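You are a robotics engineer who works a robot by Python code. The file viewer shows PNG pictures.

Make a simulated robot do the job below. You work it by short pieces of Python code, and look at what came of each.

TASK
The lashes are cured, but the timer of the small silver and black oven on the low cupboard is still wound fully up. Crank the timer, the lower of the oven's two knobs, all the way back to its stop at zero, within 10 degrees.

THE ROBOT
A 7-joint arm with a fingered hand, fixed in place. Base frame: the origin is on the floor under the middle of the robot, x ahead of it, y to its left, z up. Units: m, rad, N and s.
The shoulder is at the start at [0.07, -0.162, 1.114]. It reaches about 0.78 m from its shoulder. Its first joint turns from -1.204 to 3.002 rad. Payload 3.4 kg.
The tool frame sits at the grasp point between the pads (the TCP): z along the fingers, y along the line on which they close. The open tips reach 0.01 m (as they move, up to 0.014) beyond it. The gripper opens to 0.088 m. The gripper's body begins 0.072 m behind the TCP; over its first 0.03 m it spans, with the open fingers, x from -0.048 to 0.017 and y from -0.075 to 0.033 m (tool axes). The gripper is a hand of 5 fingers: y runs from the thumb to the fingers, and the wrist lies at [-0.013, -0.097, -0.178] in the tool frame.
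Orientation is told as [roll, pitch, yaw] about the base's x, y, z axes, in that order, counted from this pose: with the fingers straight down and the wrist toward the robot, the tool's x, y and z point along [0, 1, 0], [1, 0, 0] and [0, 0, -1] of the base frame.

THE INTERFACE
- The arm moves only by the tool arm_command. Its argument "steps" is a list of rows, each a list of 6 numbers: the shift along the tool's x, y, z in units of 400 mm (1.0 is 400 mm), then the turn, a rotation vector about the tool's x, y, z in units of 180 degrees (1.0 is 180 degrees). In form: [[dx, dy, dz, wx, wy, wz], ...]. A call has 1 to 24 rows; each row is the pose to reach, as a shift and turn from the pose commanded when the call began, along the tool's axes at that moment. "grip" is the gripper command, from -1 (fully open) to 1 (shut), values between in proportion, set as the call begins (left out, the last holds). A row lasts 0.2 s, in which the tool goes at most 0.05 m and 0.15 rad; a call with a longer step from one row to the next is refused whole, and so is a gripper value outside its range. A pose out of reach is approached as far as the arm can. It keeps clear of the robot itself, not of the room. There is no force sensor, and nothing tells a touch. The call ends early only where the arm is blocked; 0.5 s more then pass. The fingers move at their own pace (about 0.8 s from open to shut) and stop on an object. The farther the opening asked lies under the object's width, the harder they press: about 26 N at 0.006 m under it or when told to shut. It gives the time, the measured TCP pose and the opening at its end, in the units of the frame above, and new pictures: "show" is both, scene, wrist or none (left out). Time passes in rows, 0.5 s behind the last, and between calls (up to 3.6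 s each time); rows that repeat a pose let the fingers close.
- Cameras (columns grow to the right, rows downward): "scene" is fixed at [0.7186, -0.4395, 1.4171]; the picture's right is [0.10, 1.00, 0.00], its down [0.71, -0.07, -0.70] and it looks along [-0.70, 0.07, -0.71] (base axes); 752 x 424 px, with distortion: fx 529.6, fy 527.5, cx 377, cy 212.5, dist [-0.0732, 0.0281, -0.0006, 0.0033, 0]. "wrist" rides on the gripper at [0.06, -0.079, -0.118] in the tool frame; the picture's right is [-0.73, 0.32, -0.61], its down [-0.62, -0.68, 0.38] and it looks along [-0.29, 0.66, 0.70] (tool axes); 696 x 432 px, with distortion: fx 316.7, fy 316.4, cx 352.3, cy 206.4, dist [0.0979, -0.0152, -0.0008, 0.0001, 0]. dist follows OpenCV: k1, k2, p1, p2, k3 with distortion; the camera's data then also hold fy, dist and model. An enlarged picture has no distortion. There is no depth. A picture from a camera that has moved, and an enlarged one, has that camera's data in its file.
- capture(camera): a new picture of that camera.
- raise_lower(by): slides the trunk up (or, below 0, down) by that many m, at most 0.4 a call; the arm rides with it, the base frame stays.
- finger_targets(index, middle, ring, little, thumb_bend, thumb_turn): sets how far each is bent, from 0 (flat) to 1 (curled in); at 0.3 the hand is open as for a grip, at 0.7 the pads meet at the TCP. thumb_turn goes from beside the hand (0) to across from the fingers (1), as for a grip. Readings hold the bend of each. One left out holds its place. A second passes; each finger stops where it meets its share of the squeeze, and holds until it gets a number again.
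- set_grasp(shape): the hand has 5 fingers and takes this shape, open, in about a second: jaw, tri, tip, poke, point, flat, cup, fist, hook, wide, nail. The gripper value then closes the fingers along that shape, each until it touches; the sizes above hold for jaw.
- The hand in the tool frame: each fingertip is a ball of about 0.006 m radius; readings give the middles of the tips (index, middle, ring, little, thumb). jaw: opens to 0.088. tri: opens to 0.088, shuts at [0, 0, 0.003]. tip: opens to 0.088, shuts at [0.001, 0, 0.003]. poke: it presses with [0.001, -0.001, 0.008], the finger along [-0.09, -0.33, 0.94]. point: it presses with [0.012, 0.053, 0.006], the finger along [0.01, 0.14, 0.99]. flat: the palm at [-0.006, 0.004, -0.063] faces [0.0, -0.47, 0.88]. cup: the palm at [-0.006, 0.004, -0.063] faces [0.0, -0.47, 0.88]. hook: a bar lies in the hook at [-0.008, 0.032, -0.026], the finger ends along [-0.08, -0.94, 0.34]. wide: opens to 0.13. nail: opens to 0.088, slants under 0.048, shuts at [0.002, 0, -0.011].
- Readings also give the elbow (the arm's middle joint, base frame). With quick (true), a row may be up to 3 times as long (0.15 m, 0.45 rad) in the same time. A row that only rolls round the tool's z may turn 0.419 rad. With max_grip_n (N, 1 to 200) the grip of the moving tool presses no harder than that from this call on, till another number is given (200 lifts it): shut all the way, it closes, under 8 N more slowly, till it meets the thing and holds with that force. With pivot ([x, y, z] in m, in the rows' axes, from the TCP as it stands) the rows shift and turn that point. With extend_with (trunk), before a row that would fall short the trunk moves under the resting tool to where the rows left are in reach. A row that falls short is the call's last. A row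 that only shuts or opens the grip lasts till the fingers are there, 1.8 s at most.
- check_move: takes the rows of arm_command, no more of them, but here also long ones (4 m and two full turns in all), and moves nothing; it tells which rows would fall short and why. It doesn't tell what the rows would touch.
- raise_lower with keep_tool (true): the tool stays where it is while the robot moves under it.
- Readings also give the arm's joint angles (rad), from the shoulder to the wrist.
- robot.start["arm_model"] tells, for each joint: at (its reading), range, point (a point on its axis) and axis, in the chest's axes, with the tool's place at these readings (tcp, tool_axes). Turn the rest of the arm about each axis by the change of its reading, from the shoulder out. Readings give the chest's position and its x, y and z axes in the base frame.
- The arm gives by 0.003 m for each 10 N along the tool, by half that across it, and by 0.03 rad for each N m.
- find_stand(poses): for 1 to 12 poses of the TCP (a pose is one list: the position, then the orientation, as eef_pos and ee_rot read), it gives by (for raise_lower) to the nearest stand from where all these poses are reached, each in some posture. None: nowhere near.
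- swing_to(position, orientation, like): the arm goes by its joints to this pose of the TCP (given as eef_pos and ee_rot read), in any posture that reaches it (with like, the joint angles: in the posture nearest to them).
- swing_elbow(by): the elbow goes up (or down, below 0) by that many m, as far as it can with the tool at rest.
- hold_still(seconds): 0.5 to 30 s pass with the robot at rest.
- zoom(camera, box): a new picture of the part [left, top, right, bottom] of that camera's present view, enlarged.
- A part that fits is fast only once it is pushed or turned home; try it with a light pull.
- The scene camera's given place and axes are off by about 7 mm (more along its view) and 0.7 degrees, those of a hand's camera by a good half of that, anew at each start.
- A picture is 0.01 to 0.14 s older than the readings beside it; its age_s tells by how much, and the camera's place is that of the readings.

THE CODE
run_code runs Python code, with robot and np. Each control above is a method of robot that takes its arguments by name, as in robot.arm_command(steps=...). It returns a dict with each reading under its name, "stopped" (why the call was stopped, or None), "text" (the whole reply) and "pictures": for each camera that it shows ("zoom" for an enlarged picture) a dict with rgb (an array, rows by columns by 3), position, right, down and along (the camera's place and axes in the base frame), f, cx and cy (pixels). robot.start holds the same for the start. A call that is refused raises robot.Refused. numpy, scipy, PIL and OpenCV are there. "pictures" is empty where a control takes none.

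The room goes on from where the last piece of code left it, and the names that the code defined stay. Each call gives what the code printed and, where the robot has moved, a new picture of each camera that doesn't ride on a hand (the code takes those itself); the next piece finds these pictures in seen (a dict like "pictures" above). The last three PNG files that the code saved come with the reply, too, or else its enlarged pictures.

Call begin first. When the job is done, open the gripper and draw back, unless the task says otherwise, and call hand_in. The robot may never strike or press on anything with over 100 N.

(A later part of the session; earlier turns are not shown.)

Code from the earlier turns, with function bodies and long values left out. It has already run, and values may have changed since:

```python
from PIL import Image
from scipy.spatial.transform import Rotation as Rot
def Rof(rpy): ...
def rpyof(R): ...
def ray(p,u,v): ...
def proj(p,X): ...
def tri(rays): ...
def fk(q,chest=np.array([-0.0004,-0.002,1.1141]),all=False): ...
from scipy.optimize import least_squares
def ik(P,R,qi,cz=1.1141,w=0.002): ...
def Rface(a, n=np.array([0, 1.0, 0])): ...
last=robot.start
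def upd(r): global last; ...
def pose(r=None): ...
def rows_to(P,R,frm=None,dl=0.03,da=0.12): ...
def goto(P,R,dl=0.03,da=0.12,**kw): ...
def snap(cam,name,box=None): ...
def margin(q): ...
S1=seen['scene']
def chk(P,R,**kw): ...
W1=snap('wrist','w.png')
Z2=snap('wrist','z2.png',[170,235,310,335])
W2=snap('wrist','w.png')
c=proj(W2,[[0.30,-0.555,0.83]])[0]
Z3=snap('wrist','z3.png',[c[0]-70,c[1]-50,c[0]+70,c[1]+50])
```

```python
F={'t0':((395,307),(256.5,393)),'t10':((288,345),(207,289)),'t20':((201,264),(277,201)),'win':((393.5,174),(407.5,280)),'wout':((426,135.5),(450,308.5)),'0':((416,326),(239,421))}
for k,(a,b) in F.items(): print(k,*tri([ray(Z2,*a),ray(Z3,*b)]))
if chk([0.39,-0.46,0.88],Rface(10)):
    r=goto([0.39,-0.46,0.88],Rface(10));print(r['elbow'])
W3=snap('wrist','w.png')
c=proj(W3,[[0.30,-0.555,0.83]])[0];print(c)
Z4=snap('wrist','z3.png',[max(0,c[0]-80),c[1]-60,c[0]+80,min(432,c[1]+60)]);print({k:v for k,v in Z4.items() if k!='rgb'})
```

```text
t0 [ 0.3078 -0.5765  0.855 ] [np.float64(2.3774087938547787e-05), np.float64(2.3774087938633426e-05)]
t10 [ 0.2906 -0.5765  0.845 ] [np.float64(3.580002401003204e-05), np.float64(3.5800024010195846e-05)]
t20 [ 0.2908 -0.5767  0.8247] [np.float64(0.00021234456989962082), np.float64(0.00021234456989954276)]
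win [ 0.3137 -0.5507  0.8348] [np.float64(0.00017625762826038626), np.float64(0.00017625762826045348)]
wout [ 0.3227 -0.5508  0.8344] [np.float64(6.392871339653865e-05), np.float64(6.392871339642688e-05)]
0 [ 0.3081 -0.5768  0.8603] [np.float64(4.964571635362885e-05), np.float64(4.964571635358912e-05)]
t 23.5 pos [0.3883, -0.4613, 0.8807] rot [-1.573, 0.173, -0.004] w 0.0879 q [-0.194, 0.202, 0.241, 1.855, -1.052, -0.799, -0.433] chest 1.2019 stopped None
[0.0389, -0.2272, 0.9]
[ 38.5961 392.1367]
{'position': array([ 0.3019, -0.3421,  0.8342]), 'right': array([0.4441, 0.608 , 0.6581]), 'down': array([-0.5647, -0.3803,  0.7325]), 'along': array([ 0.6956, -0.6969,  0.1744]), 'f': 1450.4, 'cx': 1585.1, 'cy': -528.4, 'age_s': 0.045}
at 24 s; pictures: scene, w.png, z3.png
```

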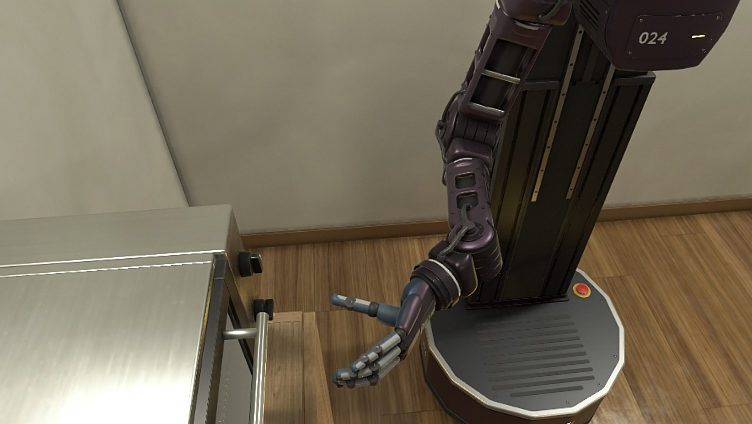

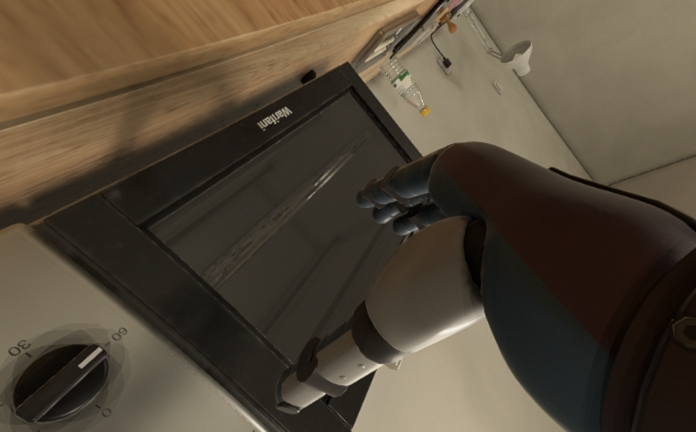

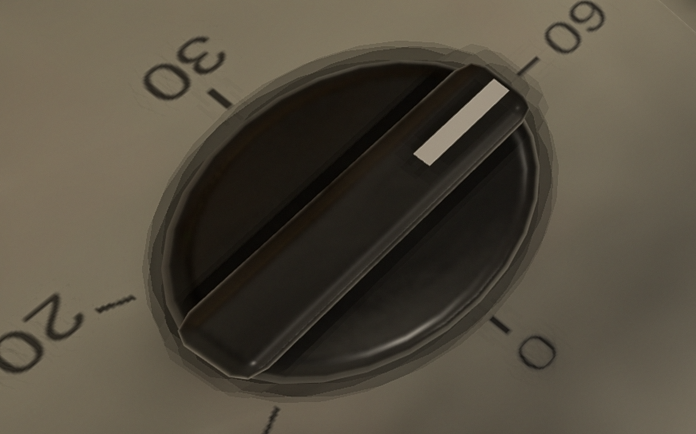

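```python
G={'t0':[(Z2,395,307),(Z3,256.5,393),(Z4,500,325)],'t20':[(Z2,201,264),(Z3,277,201),(Z4,116,304)],'t30':[(Z2,235,151),(Z4,219,98)],'t60':[(Z3,413,362),(Z4,528,67)],
'win':[(Z2,393.5,174),(Z3,407.5,280),(Z4,421.5,160)],'wout':[(Z2,426,135.5),(Z3,450,308.5),(Z4,501.5,85.5)],
'glassBL':[(W1,257,195),(W3,143,228)],'glassBR':[(W1,384,93),(W3,353,86)],'doorBR':[(W1,379,75),(W3,348,62)],'doorBL':[(W1,207,189),(W3,43,222)]}
X={}
for k,v in G.items():
    X[k],e=tri([ray(*t) for t in v]);print(k,X[k],np.round(e,4))
def onplane(p,u,v,y):
    o,d=ray(p,u,v);return o+d*(y-o[1])/d[1]
for uv in [(470,64),(528,108),(248,377),(179,335)]: print(onplane(Z4,*uv,-0.552))
print('rim',[onplane(Z4,*uv,-0.563) for uv in [(538,170),(162,270),(380,62),(330,382)]])
print('cupb',tri([ray(W1,27,211),ray(W2,284,98)]),tri([ray(W1,24,218),ray(W2,272,112)]))
```

```text
t0 [ 0.3076 -0.5768  0.8545] [0.0006 0.0005 0.0011]
t20 [ 0.2905 -0.5766  0.8242] [0.0006 0.0007 0.0011]
t30 [ 0.3071 -0.5733  0.814 ] [0.0007 0.0007]
t60 [ 0.3281 -0.5791  0.8336] [0.0007 0.0007]
win [ 0.3134 -0.5508  0.8343] [0.0006 0.0006 0.0011]
wout [ 0.3223 -0.5508  0.8339] [0.0005 0.0006 0.0011]
glassBL [ 0.3814 -0.576   0.7919] [0.0009 0.0009]
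glassBR [ 0.6674 -0.5646  0.7945] [0.0001 0.0001]
doorBR [ 0.687  -0.5621  0.7686] [0.0014 0.0014]
doorBL [ 0.3503 -0.5748  0.7624] [0.0001 0.0001]
[ 0.3215 -0.552   0.829 ]
[ 0.3218 -0.552   0.8368]
[ 0.2926 -0.552   0.8377]
[ 0.292  -0.552   0.8304]
rim [array([ 0.3192, -0.563 ,  0.8429]), array([ 0.2944, -0.563 ,  0.8242]), array([ 0.3176, -0.563 ,  0.8221]), array([ 0.2954, -0.563 ,  0.844 ])]
cupb (array([ 0.2495, -0.5007,  0.7428]), [np.float64(0.0031076162497976614), np.float64(0.003107616249797685)]) (array([ 0.2497, -0.5231,  0.7381]), [np.float64(0.001280900895647879), np.float64(0.0012809008956477896)])
at 24 s; pictures: none, as the robot has not moved
```

```python
def onz(p,u,v,z):
    o,d=ray(p,u,v);return o+d*(z-o[2])/d[2]
for a,b in (((263,318),(258,420)),((214,256),(190,422)),((225,256),(208,422))):
    d=onz(S1,*b,0.97)-onz(S1,*a,0.97);print('edge yaw',np.degrees(np.arctan2(d[1],d[0])))
K=np.array([0.3077,-0.5508,0.8345])
r=upd(robot.set_grasp(shape='tri'));print(r['fingertips'],r['bend'])
views=[]
for i,a in enumerate((-25,35,95)):
    P=K+[0,0.045,0]
    if chk(P,Rface(a)):
        r=goto(P,Rface(a))
        W=robot.capture(camera='wrist')['pictures']['wrist']
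        c=proj(W,K+[0,-0.012,0])[0]
        Z=snap('wrist',f'v{i}.png',[c[0]-80,c[1]-55,c[0]+80,c[1]+55]);views.append((a,Z,pose(),W))
```

```text
edge yaw 0.3511660885318647
edge yaw 0.11150645491232283
edge yaw 1.1490965754334095
t 24.4 pos [0.3881, -0.4615, 0.8811] rot [-1.573, 0.173, -0.004] w 0.0864 q [-0.194, 0.202, 0.241, 1.857, -1.051, -0.799, -0.433] chest 1.2019 stopped None
[[0.0073, 0.0489, 0.0023], [-0.0068, 0.05, 0.0024], [-0.0214, -0.0058, -0.0414], [-0.0315, -0.0081, -0.0466], [-0.0001, -0.0506, 0.0013]] [0.31, 0.3, 0.91, 0.92, 0.3, 0.97]
t 26.2 pos [0.3091, -0.5048, 0.8347] rot [-1.573, -0.442, 0.008] w 0.0864 q [-0.377, 0.312, 0.209, 1.515, -1.834, -0.951, 1.049] chest 1.2012 stopped None
t 28.4 pos [0.307, -0.5064, 0.8329] rot [-1.563, 0.62, 0.003] w 0.0864 q [-0.436, 0.429, 0.234, 1.894, -0.682, -0.977, -0.712] chest 1.201 stopped None
t 30.6 pos [0.3083, -0.5056, 0.8342] rot [1.605, 1.486, -3.114] w 0.0864 q [0.003, 0.119, 0.469, 1.751, -0.749, -1.421, -2.094] chest 1.2025 stopped None
at 31 s; pictures: scene, v0.png, v1.png, v2.png
```

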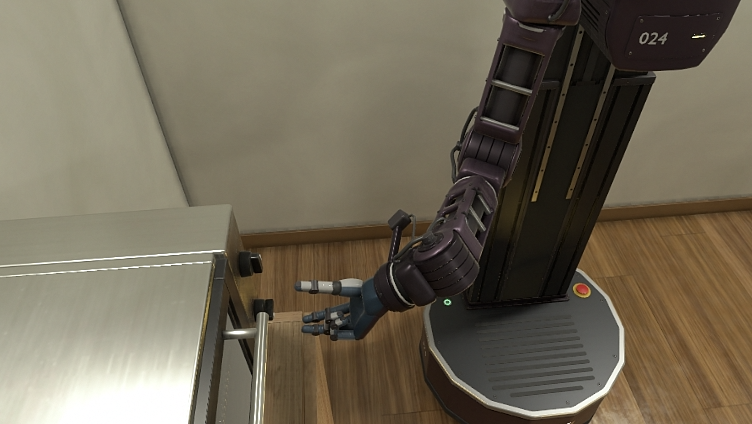

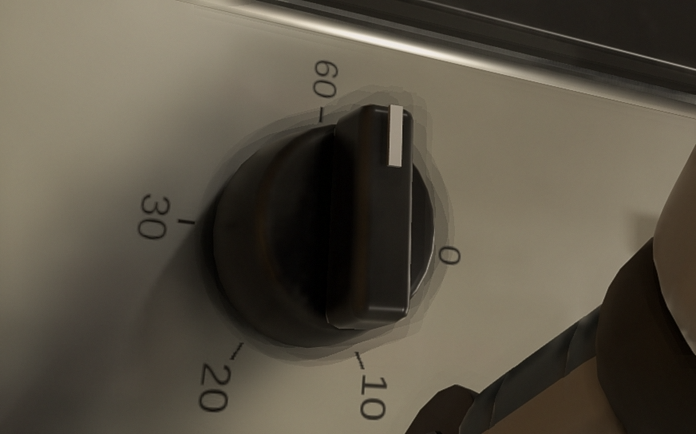

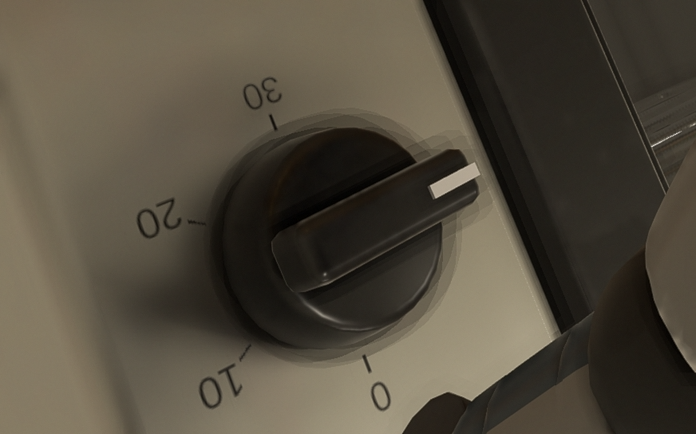

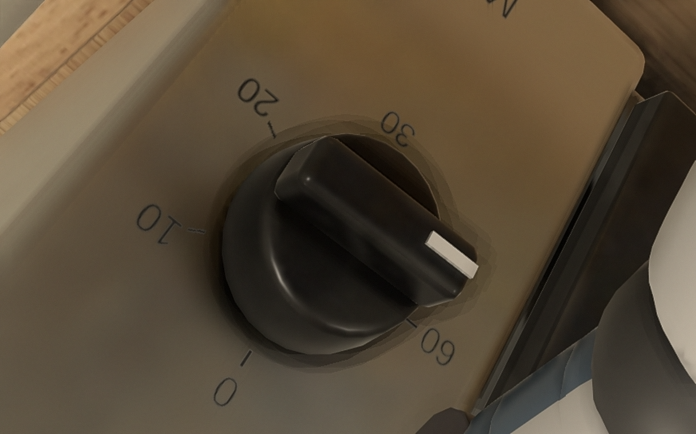

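```python
V0,V1,V2=[v[1] for v in views]
obs=[(Z2,{'t0':(395,307),'t10':(288,345),'t20':(201,264),'t30':(235,151),'win':(393.5,174),'wout':(426,135.5)}),
(Z3,{'t0':(256.5,393),'t10':(207,289),'t20':(277,201),'t60':(413,362),'win':(407.5,280),'wout':(450,308.5)}),
(Z4,{'t0':(500,325),'t20':(116,304),'t30':(219,98),'t60':(528,67),'win':(421.5,160),'wout':(501.5,85.5)}),
(V0,{'t60':(321,115),'t30':(186,221.5),'t20':(237,351),'t10':(360,360),'win':(395,166),'wout':(396,105.5)}),
(V1,{'t30':(273,122),'t20':(196,223),'t10':(245,353),'t0':(366.5,364),'win':(432,191.5),'wout':(477,169)}),
(V2,{'t20':(272,129),'t10':(196,230),'t0':(246,359),'t60':(411,322),'win':(429.5,237.5),'wout':(475,272)})]
def corr(p,c):
    M=np.array([p['right'],p['down'],p['along']]).T
    M2=M@Rot.from_rotvec(c[3:]).as_matrix()
    q=dict(p);q['position']=p['position']+M@c[:3];q['right'],q['down'],q['along']=M2.T;return q
def dial(x,r,ang,h):
    a=np.radians(ang)  # clockwise from the top, seen from the front
    return x[:3]+Rot.from_rotvec([0,0,x[3]]).apply([-r*np.sin(a),h,r*np.cos(a)])
def feat(x,k):
    if k[0]=='t': return dial(x,x[4],{'t0':0,'t10':60,'t20':120,'t30':180,'t60':270}[k],0)
    return dial(x,x[5] if k=='win' else x[6],x[8],x[7])
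def res(x):
    o=[]
    for p,f in obs:
        q=corr(p,x[9:15])
        for k,uv in f.items(): o+=list((proj(q,feat(x,k))[0]-uv)/2)
    return np.r_[o,x[9:12]/0.003,x[12:15]/0.006]
x0=np.r_[0.3077,-0.5768,0.8345,0,0.02,0.006,0.015,0.026,270,np.zeros(6)]
s=least_squares(res,x0,x_scale=np.r_[[.001]*3,.01,[.001]*4,1,[.001]*6]);XF=s.x
print(XF,np.sqrt(np.mean(s.fun**2))*2);print(np.sqrt(np.diag(np.linalg.inv(s.jac.T@s.jac))))
CC=XF[9:15]
# fingertip check
W=views[1][3];P,R=views[1][2]
print(proj(corr(W,CC),[P+R@np.array(t) for t in last['fingertips']]),proj(W,[P+R@np.array(t) for t in last['fingertips']]))
Image.fromarray(W['rgb']).resize((1392,864),Image.LANCZOS).save('w.png')
```

```text
[  0.3088  -0.5741   0.8347   0.0095   0.0198   0.0055   0.0143   0.0254
 267.0907  -0.0033   0.0003   0.0016   0.0069   0.0113  -0.0138] 1.9657265164418016
[0.0001 0.003  0.0001 0.0116 0.0001 0.0003 0.0003 0.0003 0.5622 0.0018
 0.0012 0.0021 0.0017 0.002  0.0014]
[[363.4608 194.0929]
 [380.6698 208.4196]
 [457.4704 285.7895]
 [486.071  299.7582]
 [297.0165 384.0938]] [[361.0722 192.4124]
 [378.4991 206.3745]
 [452.1372 282.0146]
 [480.513  295.4377]
 [295.1758 379.9785]]
at 31 s; pictures: w.png
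```

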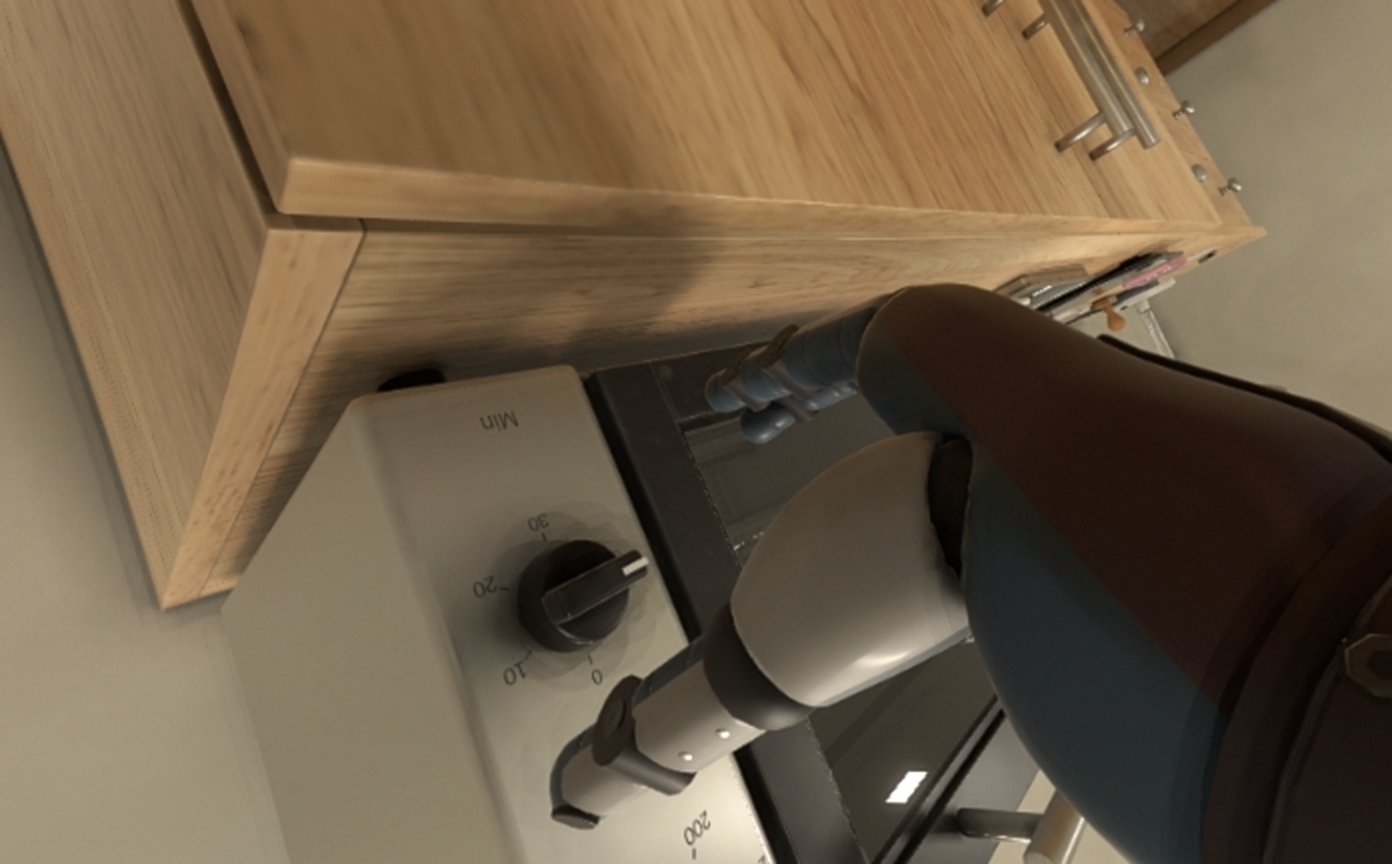

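```python
NRM=Rot.from_rotvec([0,0,0.009]).apply([0,1.,0])
C=XF[:3].copy()   # dial centre on the panel
def RF(a): return Rface(a,NRM)
def at(h): return C+NRM*h
goto(at(0.06),RF(0),da=0.14)
for g in (0.25,-0.2):
    r=upd(robot.arm_command(steps=[[0]*6]*4,grip=g));print(r['fingertips'],r['bend'])
# roll range at grasp depth
p0,r0=pose();rows=[]
rows+=rows_to(at(0.012),RF(-20),dl=0.03)
for a in range(-10,181,10): rows+=rows_to(at(0.012),RF(a),dl=9,da=9)[-1:]
print(len(rows),robot.check_move(steps=[[float(x) for x in r] for r in rows])['text'])
Zs=snap('scene','zs.png',[230,265,370,345])
print(proj(Zs,[at(0),at(0.0254)]),proj(Zs,[p0+r0@np.array(t) for t in last['fingertips']]))
```

```text
t 33.5 pos [0.3077, -0.5147, 0.8358] rot [-1.574, -0.003, 0.014] w 0.0864 q [-0.087, -0.192, 0.951, 1.71, -0.627, 0.089, -0.986] chest 1.2013 stopped None
t 35.4 pos [0.3074, -0.5148, 0.8357] rot [-1.576, 0.0, 0.011] w 0.0327 q [-0.087, -0.192, 0.949, 1.71, -0.627, 0.087, -0.988] chest 1.2013 stopped None
[[0.007, 0.0229, 0.0029], [-0.0064, 0.0224, 0.0044], [-0.0213, -0.0064, -0.0466], [-0.0306, -0.0063, -0.0519], [0.0005, -0.0224, 0.0018]] [0.55, 0.55, 0.95, 0.97, 0.55, 1.0]
t 36.8 pos [0.3074, -0.5148, 0.8357] rot [-1.576, 0.0, 0.011] w 0.0512 q [-0.087, -0.192, 0.949, 1.71, -0.627, 0.087, -0.988] chest 1.2013 stopped None
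[[0.0064, 0.0327, 0.0034], [-0.006, 0.0327, 0.0039], [-0.0213, -0.0064, -0.0466], [-0.0306, -0.0063, -0.0519], [0.0011, -0.0333, 0.0021]] [0.46, 0.46, 0.95, 0.97, 0.48, 0.99]
23 would fall short: row 23 (row 23: joint 6 at its end (1 is at the shoulder); short by 0.001 m and 1.553 rad; another posture of the arm reaches the last pose; with extend_with the robot looks for a place from which the rows are in reach)
fingertips at the last pose, as now bent (base frame): [[0.278, -0.565, 0.841], [0.278, -0.566, 0.827], [0.315, -0.515, 0.813], [0.316, -0.51, 0.804], [0.343, -0.563, 0.834]]
[[ 95.9004 241.877 ]
 [196.8234 233.104 ]] [[318.1292 341.4482]
 [310.308  314.0901]
 [506.3303 130.8249]
 [525.0869 107.1263]
 [323.6965 114.8258]]
at 37 s; pictures: scene, zs.png
```

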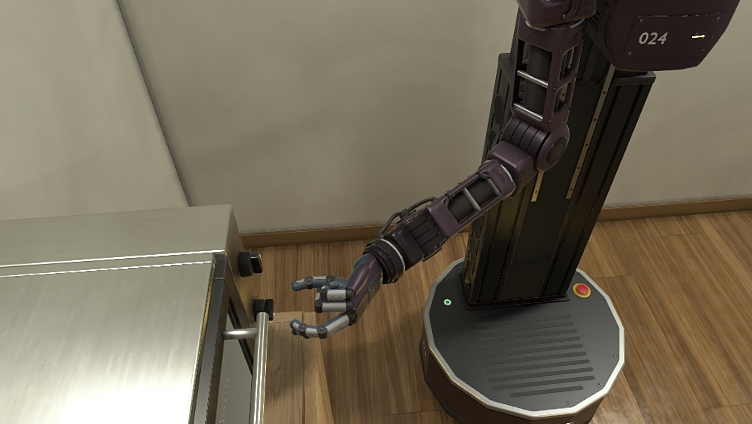

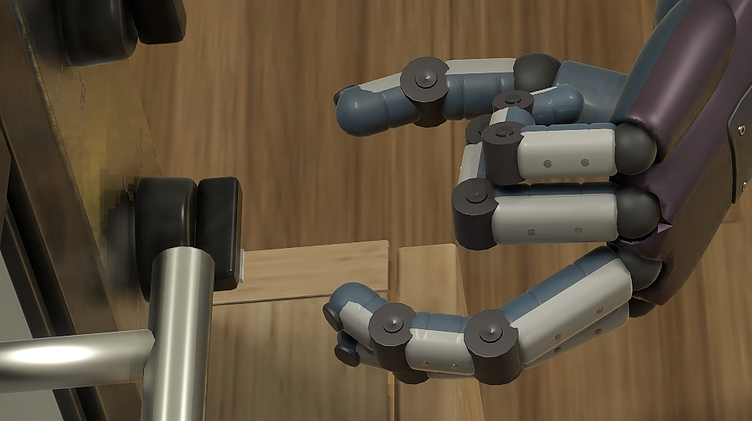

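```python
C[1]=-0.5735
goto(at(0.035),RF(-10),dl=0.01)
goto(at(0.0135),RF(-10),dl=0.006)
P,R=pose();print('err',P-at(0.0135),Rot.from_matrix(R@RF(-10).T).as_rotvec())
def look():
    Zs=snap('scene','zs.png',[225,270,345,345])
    W=robot.capture(camera='wrist')['pictures']['wrist']
    c=proj(corr(W,CC),at(0.012))[0]
    Z=snap('wrist','zw.png',[c[0]-110,c[1]-75,c[0]+110,c[1]+75]);return Z
Z=look()
```

```text
t 37.9 pos [0.3099, -0.5388, 0.8353] rot [-1.567, -0.176, 0.012] w 0.0512 q [-0.037, -0.134, 1.014, 1.581, -0.431, 0.246, -1.038] chest 1.2013 stopped None
t 39.2 pos [0.3074, -0.5595, 0.8346] rot [-1.567, -0.174, 0.012] w 0.0512 q [-0.051, -0.059, 0.993, 1.52, -0.305, 0.243, -1.115] chest 1.2021 stopped None
err [-0.0013  0.0005 -0.0001] [0.0037 0.0006 0.0037]
at 39 s; pictures: scene, zs.png, zw.png
```

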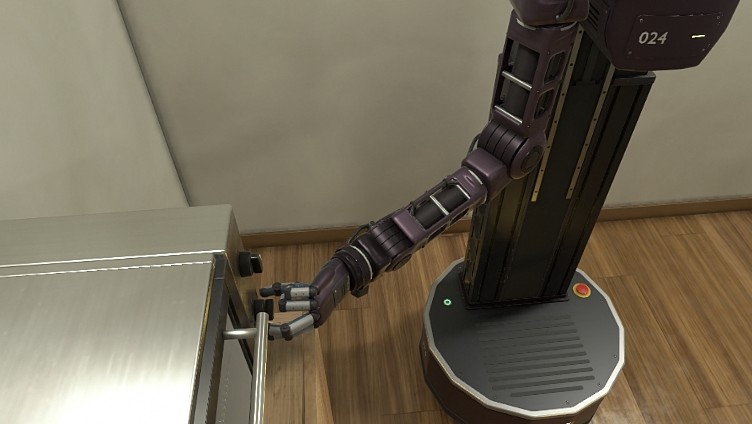

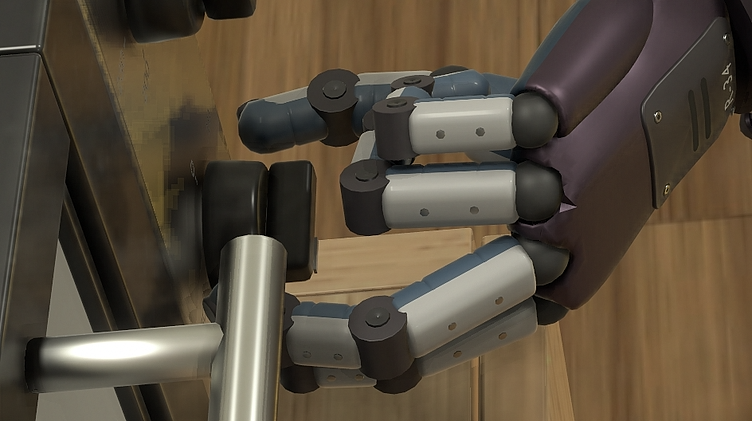

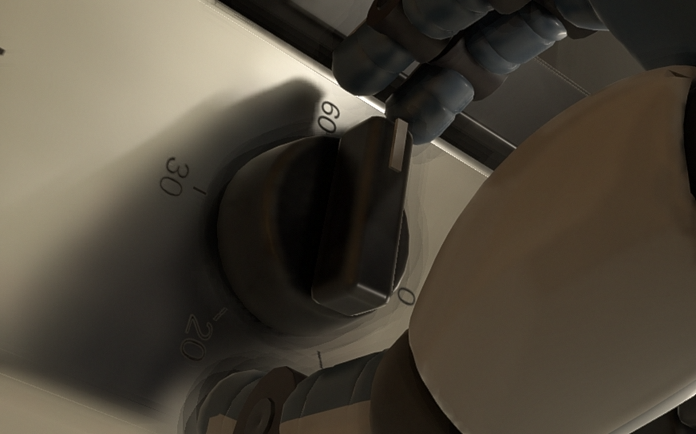

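```python
goto(at(0.0128),RF(-10))
P,R=pose();print('err',P-at(0.0128))
r=upd(robot.arm_command(steps=[[0]*6]*6,grip=1,max_grip_n=14));print(r['fingertips'],r['bend'])
def roll(deg,step=5,**kw):
    n=int(np.ceil(abs(deg)/step))
    r=upd(robot.arm_command(steps=[[0,0,0,0,0,-deg*k/n/180] for k in range(1,n+1)],**kw))
    P,R=pose();w=Rot.from_matrix(RF(0).T@R).as_rotvec()
    print('  off axis',P-at(0.0128),'a',round(-np.degrees(w[2]),1),'tips',[r['fingertips'][i] for i in (0,1,4)])
    return r
roll(20)
Z=look()
```

```text
t 39.8 pos [0.3086, -0.5607, 0.8337] rot [-1.575, -0.172, 0.004] w 0.0512 q [-0.051, -0.052, 0.981, 1.51, -0.211, 0.248, -1.211] chest 1.2019 stopped None
err [-0.0001  0.     -0.001 ]
t 42.6 pos [0.3087, -0.5607, 0.8341] rot [-1.577, -0.171, 0.005] w 0.0235 q [-0.051, -0.051, 0.981, 1.51, -0.211, 0.248, -1.21] chest 1.202 stopped None
[[0.0073, 0.0173, 0.0035], [-0.0084, 0.0161, 0.003], [-0.0213, -0.0058, -0.0536], [-0.0313, -0.0051, -0.0594], [-0.0004, -0.0197, 0.0017]] [0.6, 0.61, 1.0, 1.0, 0.58, 1.0]
t 43.8 pos [0.3091, -0.5603, 0.8339] rot [-1.577, 0.174, 0.005] w 0.0235 q [-0.115, -0.019, 0.888, 1.653, -0.332, -0.099, -1.304] chest 1.2019 stopped None
  off axis [ 0.0004  0.0004 -0.0008] a 10.0 tips [[0.0073, 0.0173, 0.0035], [-0.0085, 0.0161, 0.0029], [0.0008, -0.0204, 0.0023]]
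at 44 s; pictures: scene, zs.png, zw.png
```

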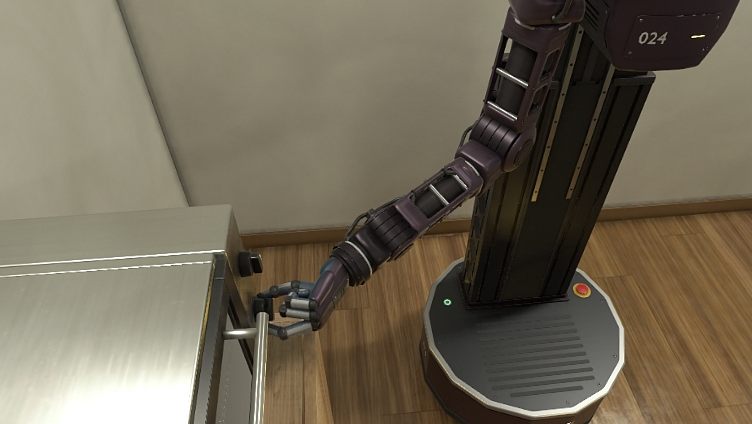

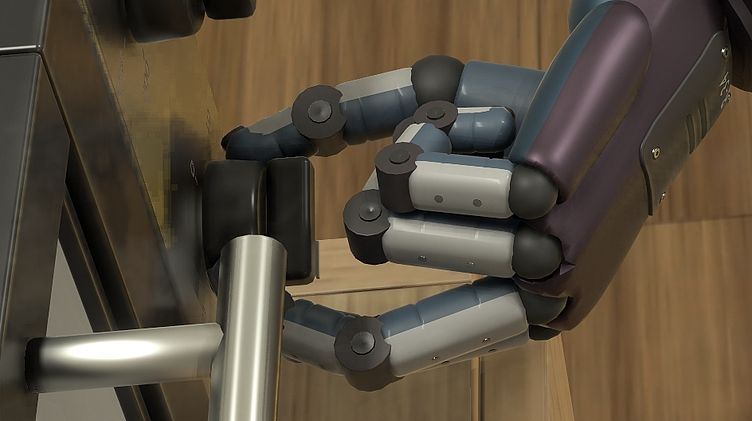

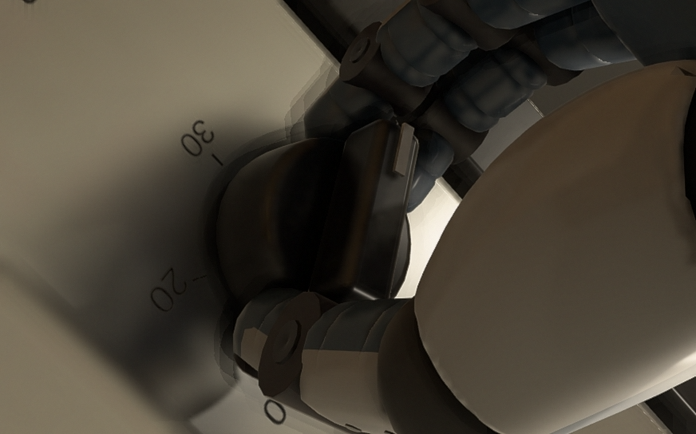

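```python
def pointer(Z,uv_in,uv_out):
    q=corr(Z,CC);pts=[]
    for uv in (uv_in,uv_out):
        o,d=ray(q,*uv);pts.append(o+d*((XF[:3]+NRM*XF[7]-o)@NRM)/(d@NRM))
    ang=lambda v: np.degrees(np.arctan2(-v[0],v[2]))%360
    print('pointer: from centre',round(ang(pts[1]-XF[:3]),1),' along mark',round(ang(pts[1]-pts[0]),1),'radii',[round(np.hypot(*(p-XF[:3])[[0,2]]),4) for p in pts])
pointer(Z,(401,174),(408,125))
print(robot.check_move(steps=[[0,0,0,0,0,-k*6/180] for k in range(1,24)])['text'])
roll(60)
Z=look()
```

```text
pointer: from centre 242.9  along mark 246.4 radii [np.float64(0.0044), np.float64(0.0131)]
every row is in reach
fingertips at the last pose, as now bent (base frame): [[0.291, -0.564, 0.831], [0.3, -0.564, 0.818], [0.324, -0.506, 0.818], [0.33, -0.501, 0.81], [0.326, -0.562, 0.845]]
t 46.6 pos [0.3091, -0.5607, 0.8332] rot [-1.587, 1.225, -0.006] w 0.0223 q [-0.134, 0.271, 0.527, 1.745, -0.463, -1.129, -1.751] chest 1.2023 stopped None
  off axis [ 0.0004  0.     -0.0015] a 70.2 tips [[0.0073, 0.0173, 0.0035], [-0.0071, 0.0166, 0.004], [-0.0009, -0.0193, 0.0022]]
at 47 s; pictures: scene, zs.png, zw.png
```

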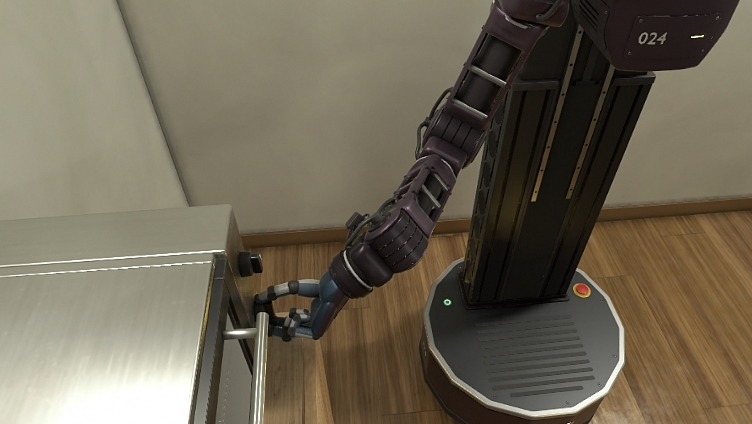

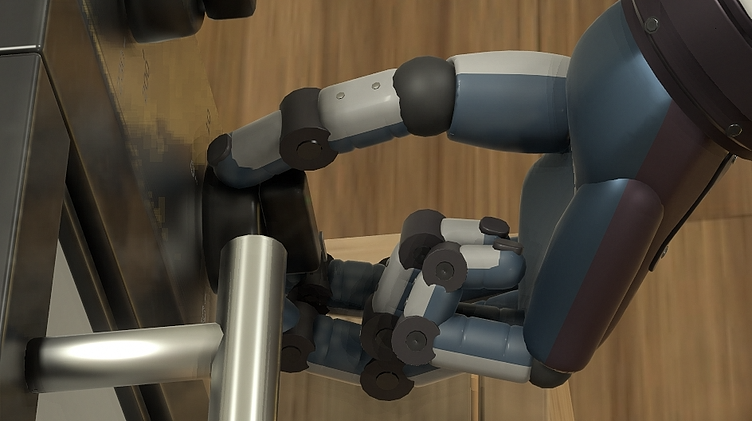

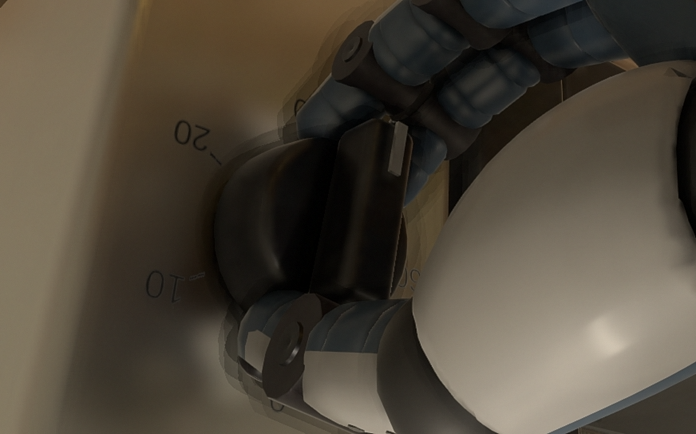

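```python
pointer(Z,(395,175),(401,124))
t=robot.check_move(steps=[[0,0,0,0,0,-k*5/180] for k in range(1,14)])['text'];print(t)
if 'every row' in t: roll(65)
print(last['elbow'])
Z=look()
```

```text
pointer: from centre 174.8  along mark 184.4 radii [np.float64(0.0043), np.float64(0.0128)]
every row is in reach
fingertips at the last pose, as now bent (base frame): [[0.293, -0.564, 0.827], [0.302, -0.565, 0.817], [0.327, -0.505, 0.821], [0.335, -0.5, 0.815], [0.323, -0.562, 0.847]]
t 49.9 pos [0.309, -0.5609, 0.8333] rot [1.574, 0.785, -3.141] w 0.0226 q [0.353, 0.068, 0.791, 1.274, -1.321, -1.314, -2.588] chest 1.2024 stopped None
  off axis [ 0.0003 -0.0002 -0.0014] a 135.0 tips [[0.0073, 0.0173, 0.0035], [-0.0086, 0.017, 0.0035], [-0.0009, -0.0193, 0.0022]]
[0.1935, -0.2032, 0.9206]
at 50 s; pictures: scene, zs.png, zw.png
```

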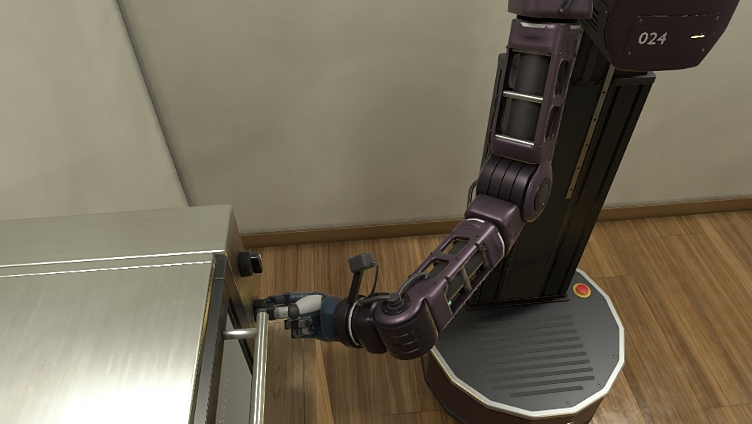

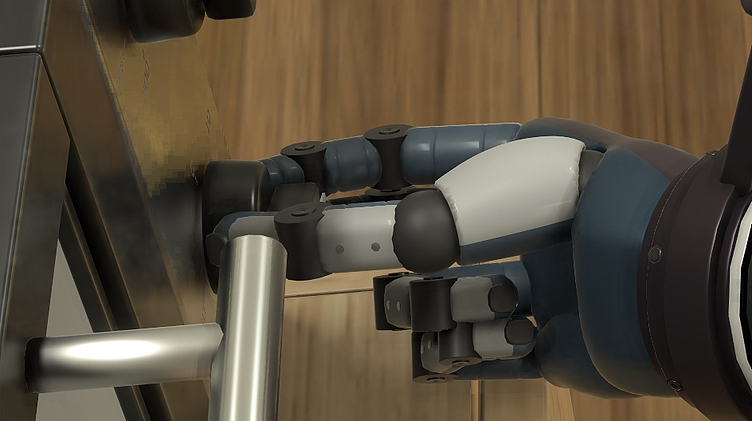

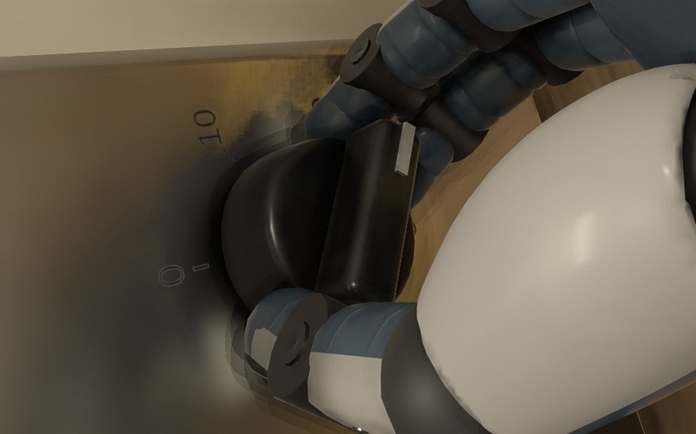

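```python
pointer(Z,(401,173),(409,124))
upd(robot.arm_command(steps=[[0]*6]*5,grip=-0.3))
P,R=pose()
if chk(at(0.03),R,dl=0.01): goto(at(0.03),R,dl=0.01)
if chk(at(0.035),RF(12)): goto(at(0.035),RF(12))
Z=look()
```

```text
pointer: from centre 121.0  along mark 123.0 radii [np.float64(0.0046), np.float64(0.0136)]
t 51.9 pos [0.3098, -0.5616, 0.8342] rot [1.578, 0.788, -3.137] w 0.0567 q [0.354, 0.07, 0.789, 1.271, -1.319, -1.314, -2.588] chest 1.2032 stopped None
t 52.7 pos [0.3075, -0.5429, 0.8346] rot [1.578, 0.788, -3.137] w 0.0567 q [0.365, -0.012, 0.843, 1.34, -1.389, -1.281, -2.613] chest 1.203 stopped None
t 56.7 pos [0.3099, -0.5371, 0.8338] rot [-1.57, 0.211, 0.015] w 0.0567 q [-0.168, -0.047, 0.82, 1.731, -0.553, -0.173, -1.089] chest 1.2022 stopped None
at 57 s; pictures: scene, zs.png, zw.png
```

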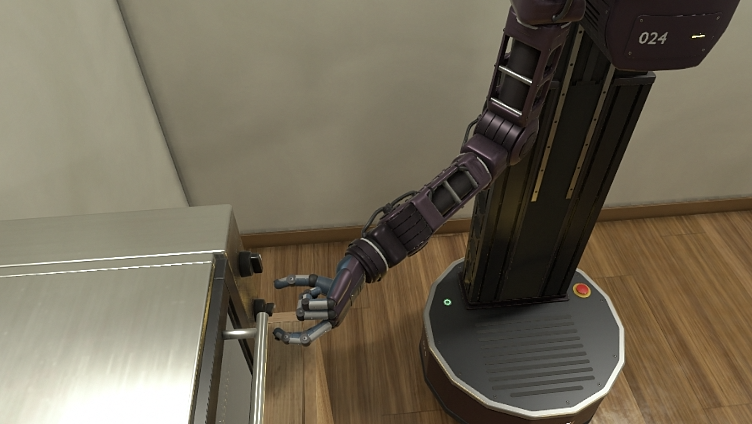

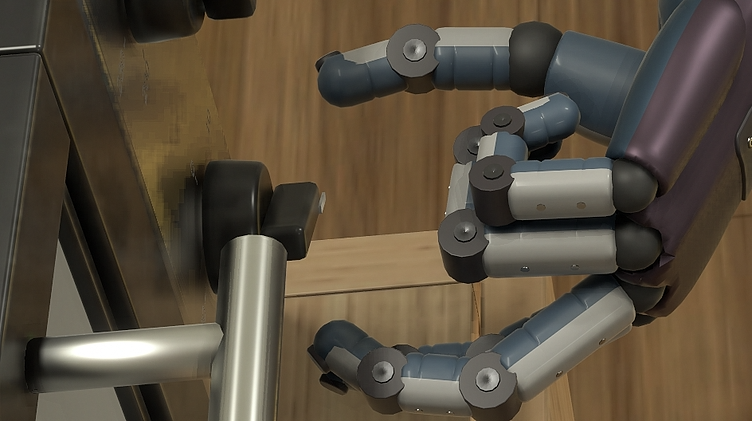

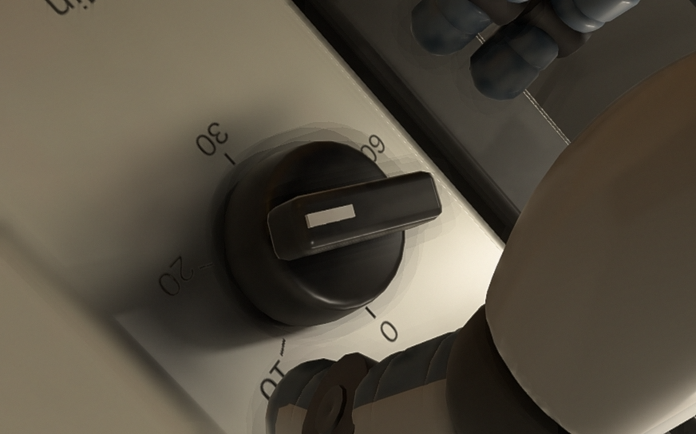

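```python
pointer(Z,(354,211),(307,220))
upd(robot.arm_command(steps=[[0]*6]*2,grip=-0.15))
goto(at(0.02),RF(12),dl=0.006)
goto(at(0.0130),RF(12),dl=0.004)
P,R=pose();print('err',P-at(0.013))
if np.linalg.norm(P-at(0.013))>0.0012:
    goto((P+at(0.013))/2+(at(0.013)-P)*0.2,R);P,R=pose();print('err',P-at(0.013))
r=upd(robot.arm_command(steps=[[0]*6]*6,grip=1,max_grip_n=14));print(r['fingertips'],r['bend'])
t=robot.check_move(steps=[[0,0,0,0,0,-k*6/180] for k in range(1,23)])['text'];print(t)
if 'every row' in t and 0.018<r['grip_width']<0.032: roll(100)
Z=look()
```

```text
pointer: from centre 124.6  along mark 124.3 radii [np.float64(0.0075), np.float64(0.0167)]
t 57.7 pos [0.3098, -0.5368, 0.8333] rot [-1.57, 0.212, 0.015] w 0.0492 q [-0.168, -0.049, 0.82, 1.73, -0.555, -0.173, -1.093] chest 1.2022 stopped None
t 58.8 pos [0.3067, -0.5542, 0.8371] rot [-1.571, 0.213, 0.007] w 0.0492 q [-0.164, 0.002, 0.829, 1.696, -0.538, -0.18, -1.079] chest 1.2022 stopped None
t 59.8 pos [0.3075, -0.5607, 0.8344] rot [-1.569, 0.204, 0.007] w 0.0492 q [-0.148, 0.014, 0.84, 1.662, -0.538, -0.155, -1.073] chest 1.2022 stopped None
err [-0.0012 -0.0002 -0.0003]
t 60.2 pos [0.3108, -0.5612, 0.8345] rot [-1.568, 0.204, 0.007] w 0.0492 q [-0.147, 0.014, 0.838, 1.663, -0.538, -0.159, -1.073] chest 1.2022 stopped None
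err [ 0.0021 -0.0007 -0.0002]
t 62.4 pos [0.3108, -0.5612, 0.8348] rot [-1.568, 0.202, 0.007] w 0.023 q [-0.148, 0.016, 0.838, 1.663, -0.538, -0.159, -1.073] chest 1.2022 stopped None
[[0.0083, 0.0156, 0.0045], [-0.0081, 0.0157, 0.0036], [-0.0215, -0.0064, -0.0512], [-0.0296, -0.0071, -0.0555], [-0.0006, -0.0202, 0.002]] [0.6, 0.62, 0.99, 1.0, 0.58, 1.0]
every row is in reach
fingertips at the last pose, as now bent (base frame): [[0.293, -0.565, 0.831], [0.303, -0.564, 0.818], [0.328, -0.51, 0.82], [0.334, -0.505, 0.813], [0.328, -0.563, 0.846]]
t 67.1 pos [0.3103, -0.5614, 0.8323] rot [1.558, 1.189, 3.14] w 0.0209 q [0.138, 0.208, 0.545, 1.494, -0.829, -1.419, -2.325] chest 1.2018 stopped None
  off axis [ 0.0016 -0.0007 -0.0024] a 111.9 tips [[0.0082, 0.017, 0.0037], [-0.0064, 0.0155, 0.0023], [0.0003, -0.0194, 0.0025]]
at 67 s; pictures: scene, zs.png, zw.png
```

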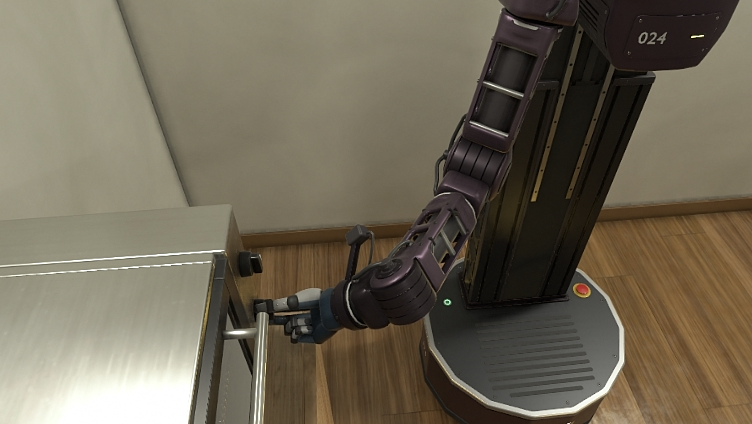

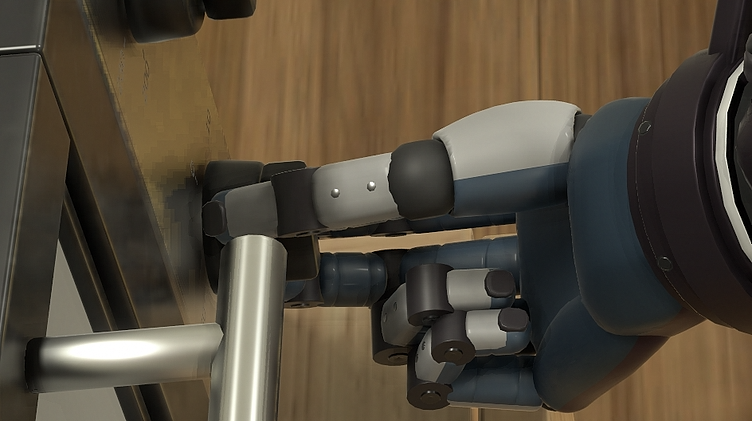

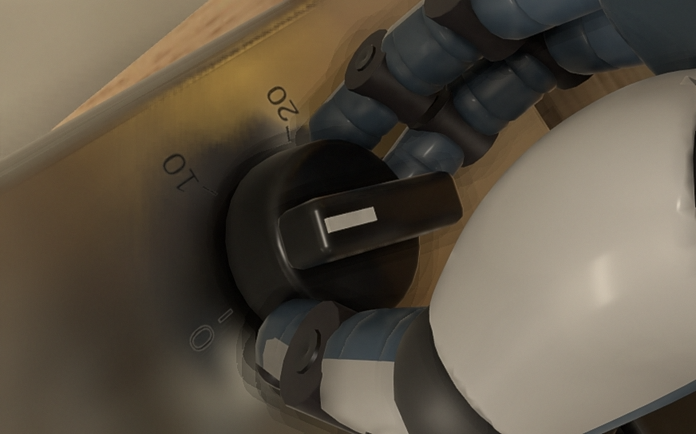

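```python
pointer(Z,(376,213),(326,225))
roll(21,step=3)
Z=look()
```

```text
pointer: from centre 17.7  along mark 21.7 radii [np.float64(0.0059), np.float64(0.0155)]
t 68.9 pos [0.3102, -0.5615, 0.8323] rot [1.563, 0.829, 3.142] w 0.0211 q [0.278, 0.143, 0.639, 1.297, -1.15, -1.419, -2.539] chest 1.2017 stopped None
  off axis [ 0.0015 -0.0008 -0.0024] a 132.5 tips [[0.0086, 0.0178, 0.0048], [-0.008, 0.0169, 0.0024], [-0.0001, -0.0178, 0.0022]]
at 69 s; pictures: scene, zs.png, zw.png
```

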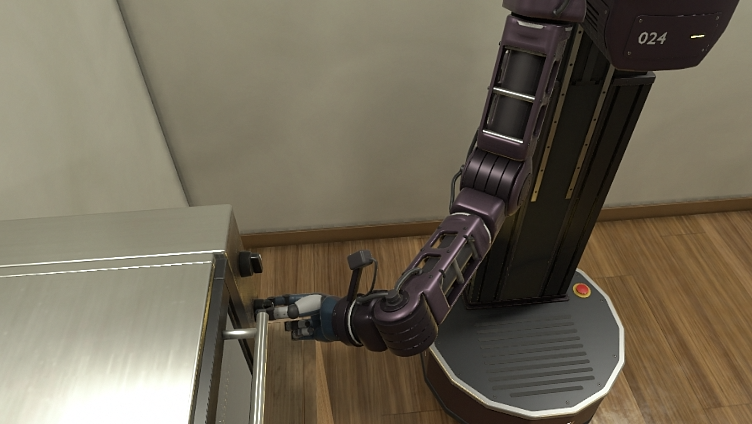

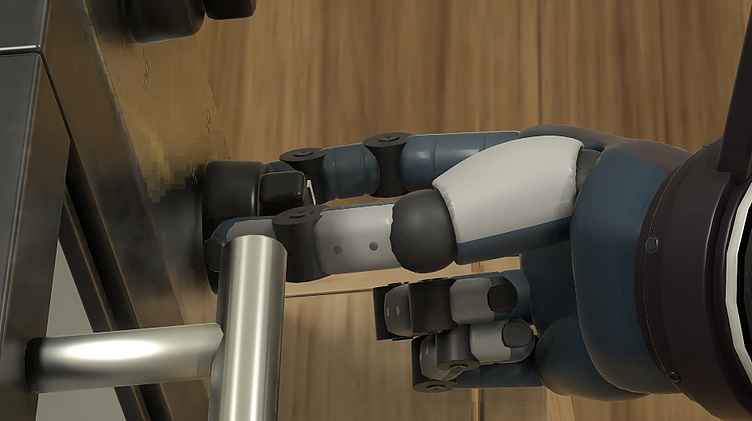

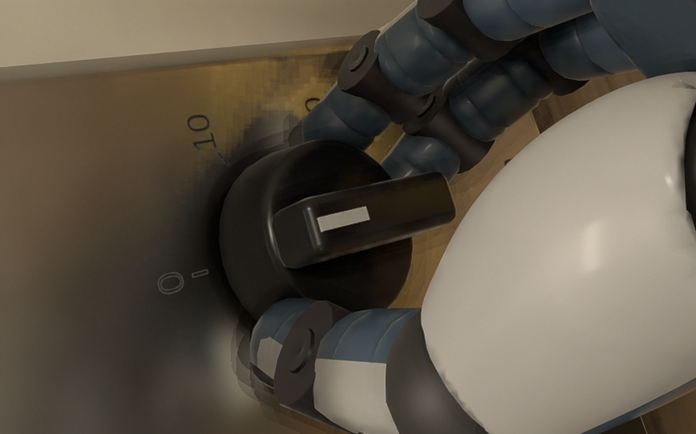

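```python
pointer(Z,(369,213),(319,224))
roll(4,step=1,max_grip_n=8)
Z=look()
```

```text
pointer: from centre 359.6  along mark 1.7 radii [np.float64(0.0071), np.float64(0.0166)]
t 70.3 pos [0.3102, -0.5615, 0.8321] rot [1.567, 0.755, -3.139] w 0.0222 q [0.339, 0.093, 0.745, 1.255, -1.299, -1.354, -2.592] chest 1.2029 stopped None
  off axis [ 0.0015 -0.0008 -0.0026] a 136.7 tips [[0.0086, 0.0178, 0.0048], [-0.008, 0.0169, 0.0024], [0.0001, -0.0183, 0.0021]]
at 70 s; pictures: scene, zs.png, zw.png
```

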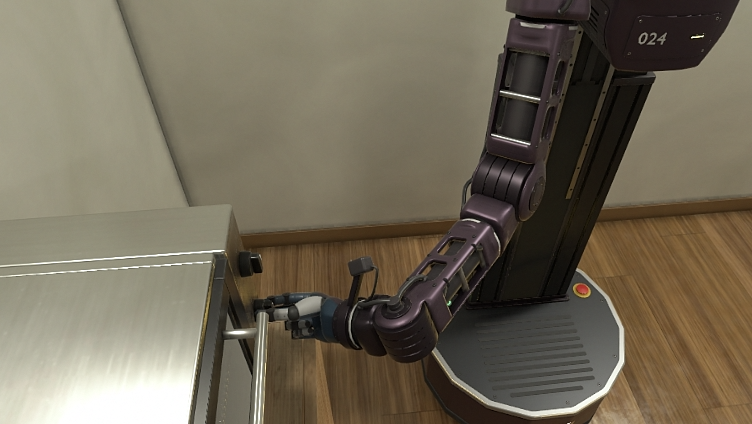

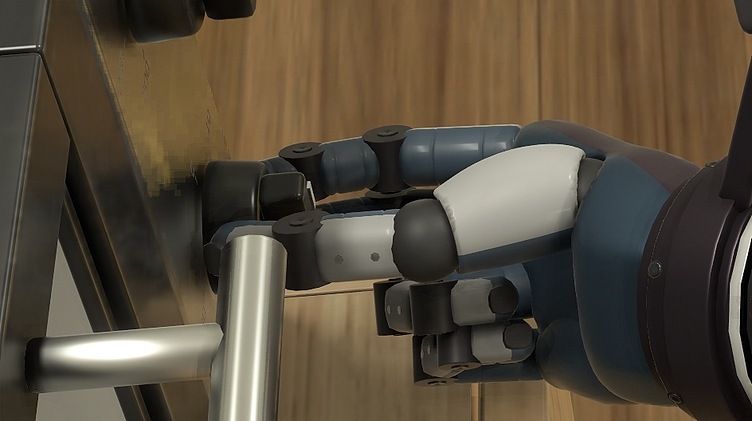

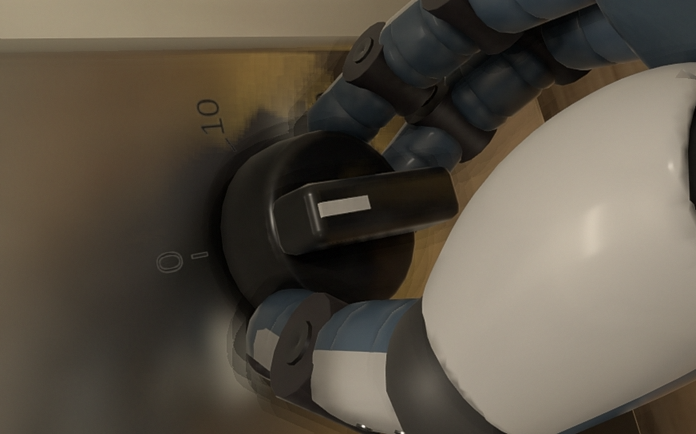

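```python
pointer(Z,(370,202),(319,210))
upd(robot.arm_command(steps=[[0]*6]*6,grip=-0.35))
P,R=pose()
if chk(at(0.04),R,dl=0.01): goto(at(0.04),R,dl=0.01)
if chk(at(0.06),RF(30)): goto(at(0.06),RF(30))
if chk([0.37,-0.45,0.865],RF(15)): goto([0.37,-0.45,0.865],RF(15),grip=-1)
W=snap('wrist','w.png')
c=proj(corr(W,CC),at(0.012))[0]
Z=snap('wrist','zw.png',[max(0,c[0]-80),c[1]-55,c[0]+80,min(432,c[1]+55)])
Z9=snap('scene','z1.png',[200,230,310,340])
```

```text
pointer: from centre 1.4  along mark 359.9 radii [np.float64(0.0059), np.float64(0.0155)]
t 72.5 pos [0.3107, -0.5602, 0.8332] rot [1.57, 0.753, -3.138] w 0.0589 q [0.342, 0.094, 0.744, 1.251, -1.3, -1.353, -2.592] chest 1.2015 stopped None
t 73.6 pos [0.3082, -0.5339, 0.8361] rot [1.57, 0.755, -3.136] w 0.0589 q [0.354, -0.021, 0.815, 1.347, -1.398, -1.314, -2.627] chest 1.2011 stopped None
t 77.2 pos [0.3078, -0.5136, 0.8337] rot [-1.57, 0.527, 0.011] w 0.0589 q [-0.291, 0.073, 0.571, 1.861, -0.644, -0.597, -1.089] chest 1.2019 stopped None
t 78.5 pos [0.3699, -0.4496, 0.8653] rot [-1.577, 0.26, 0.005] w 0.0862 q [-0.202, 0.016, 0.377, 1.892, -1.031, -0.646, -0.658] chest 1.2018 stopped None
at 79 s; pictures: scene, w.png, zw.png, z1.png
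```

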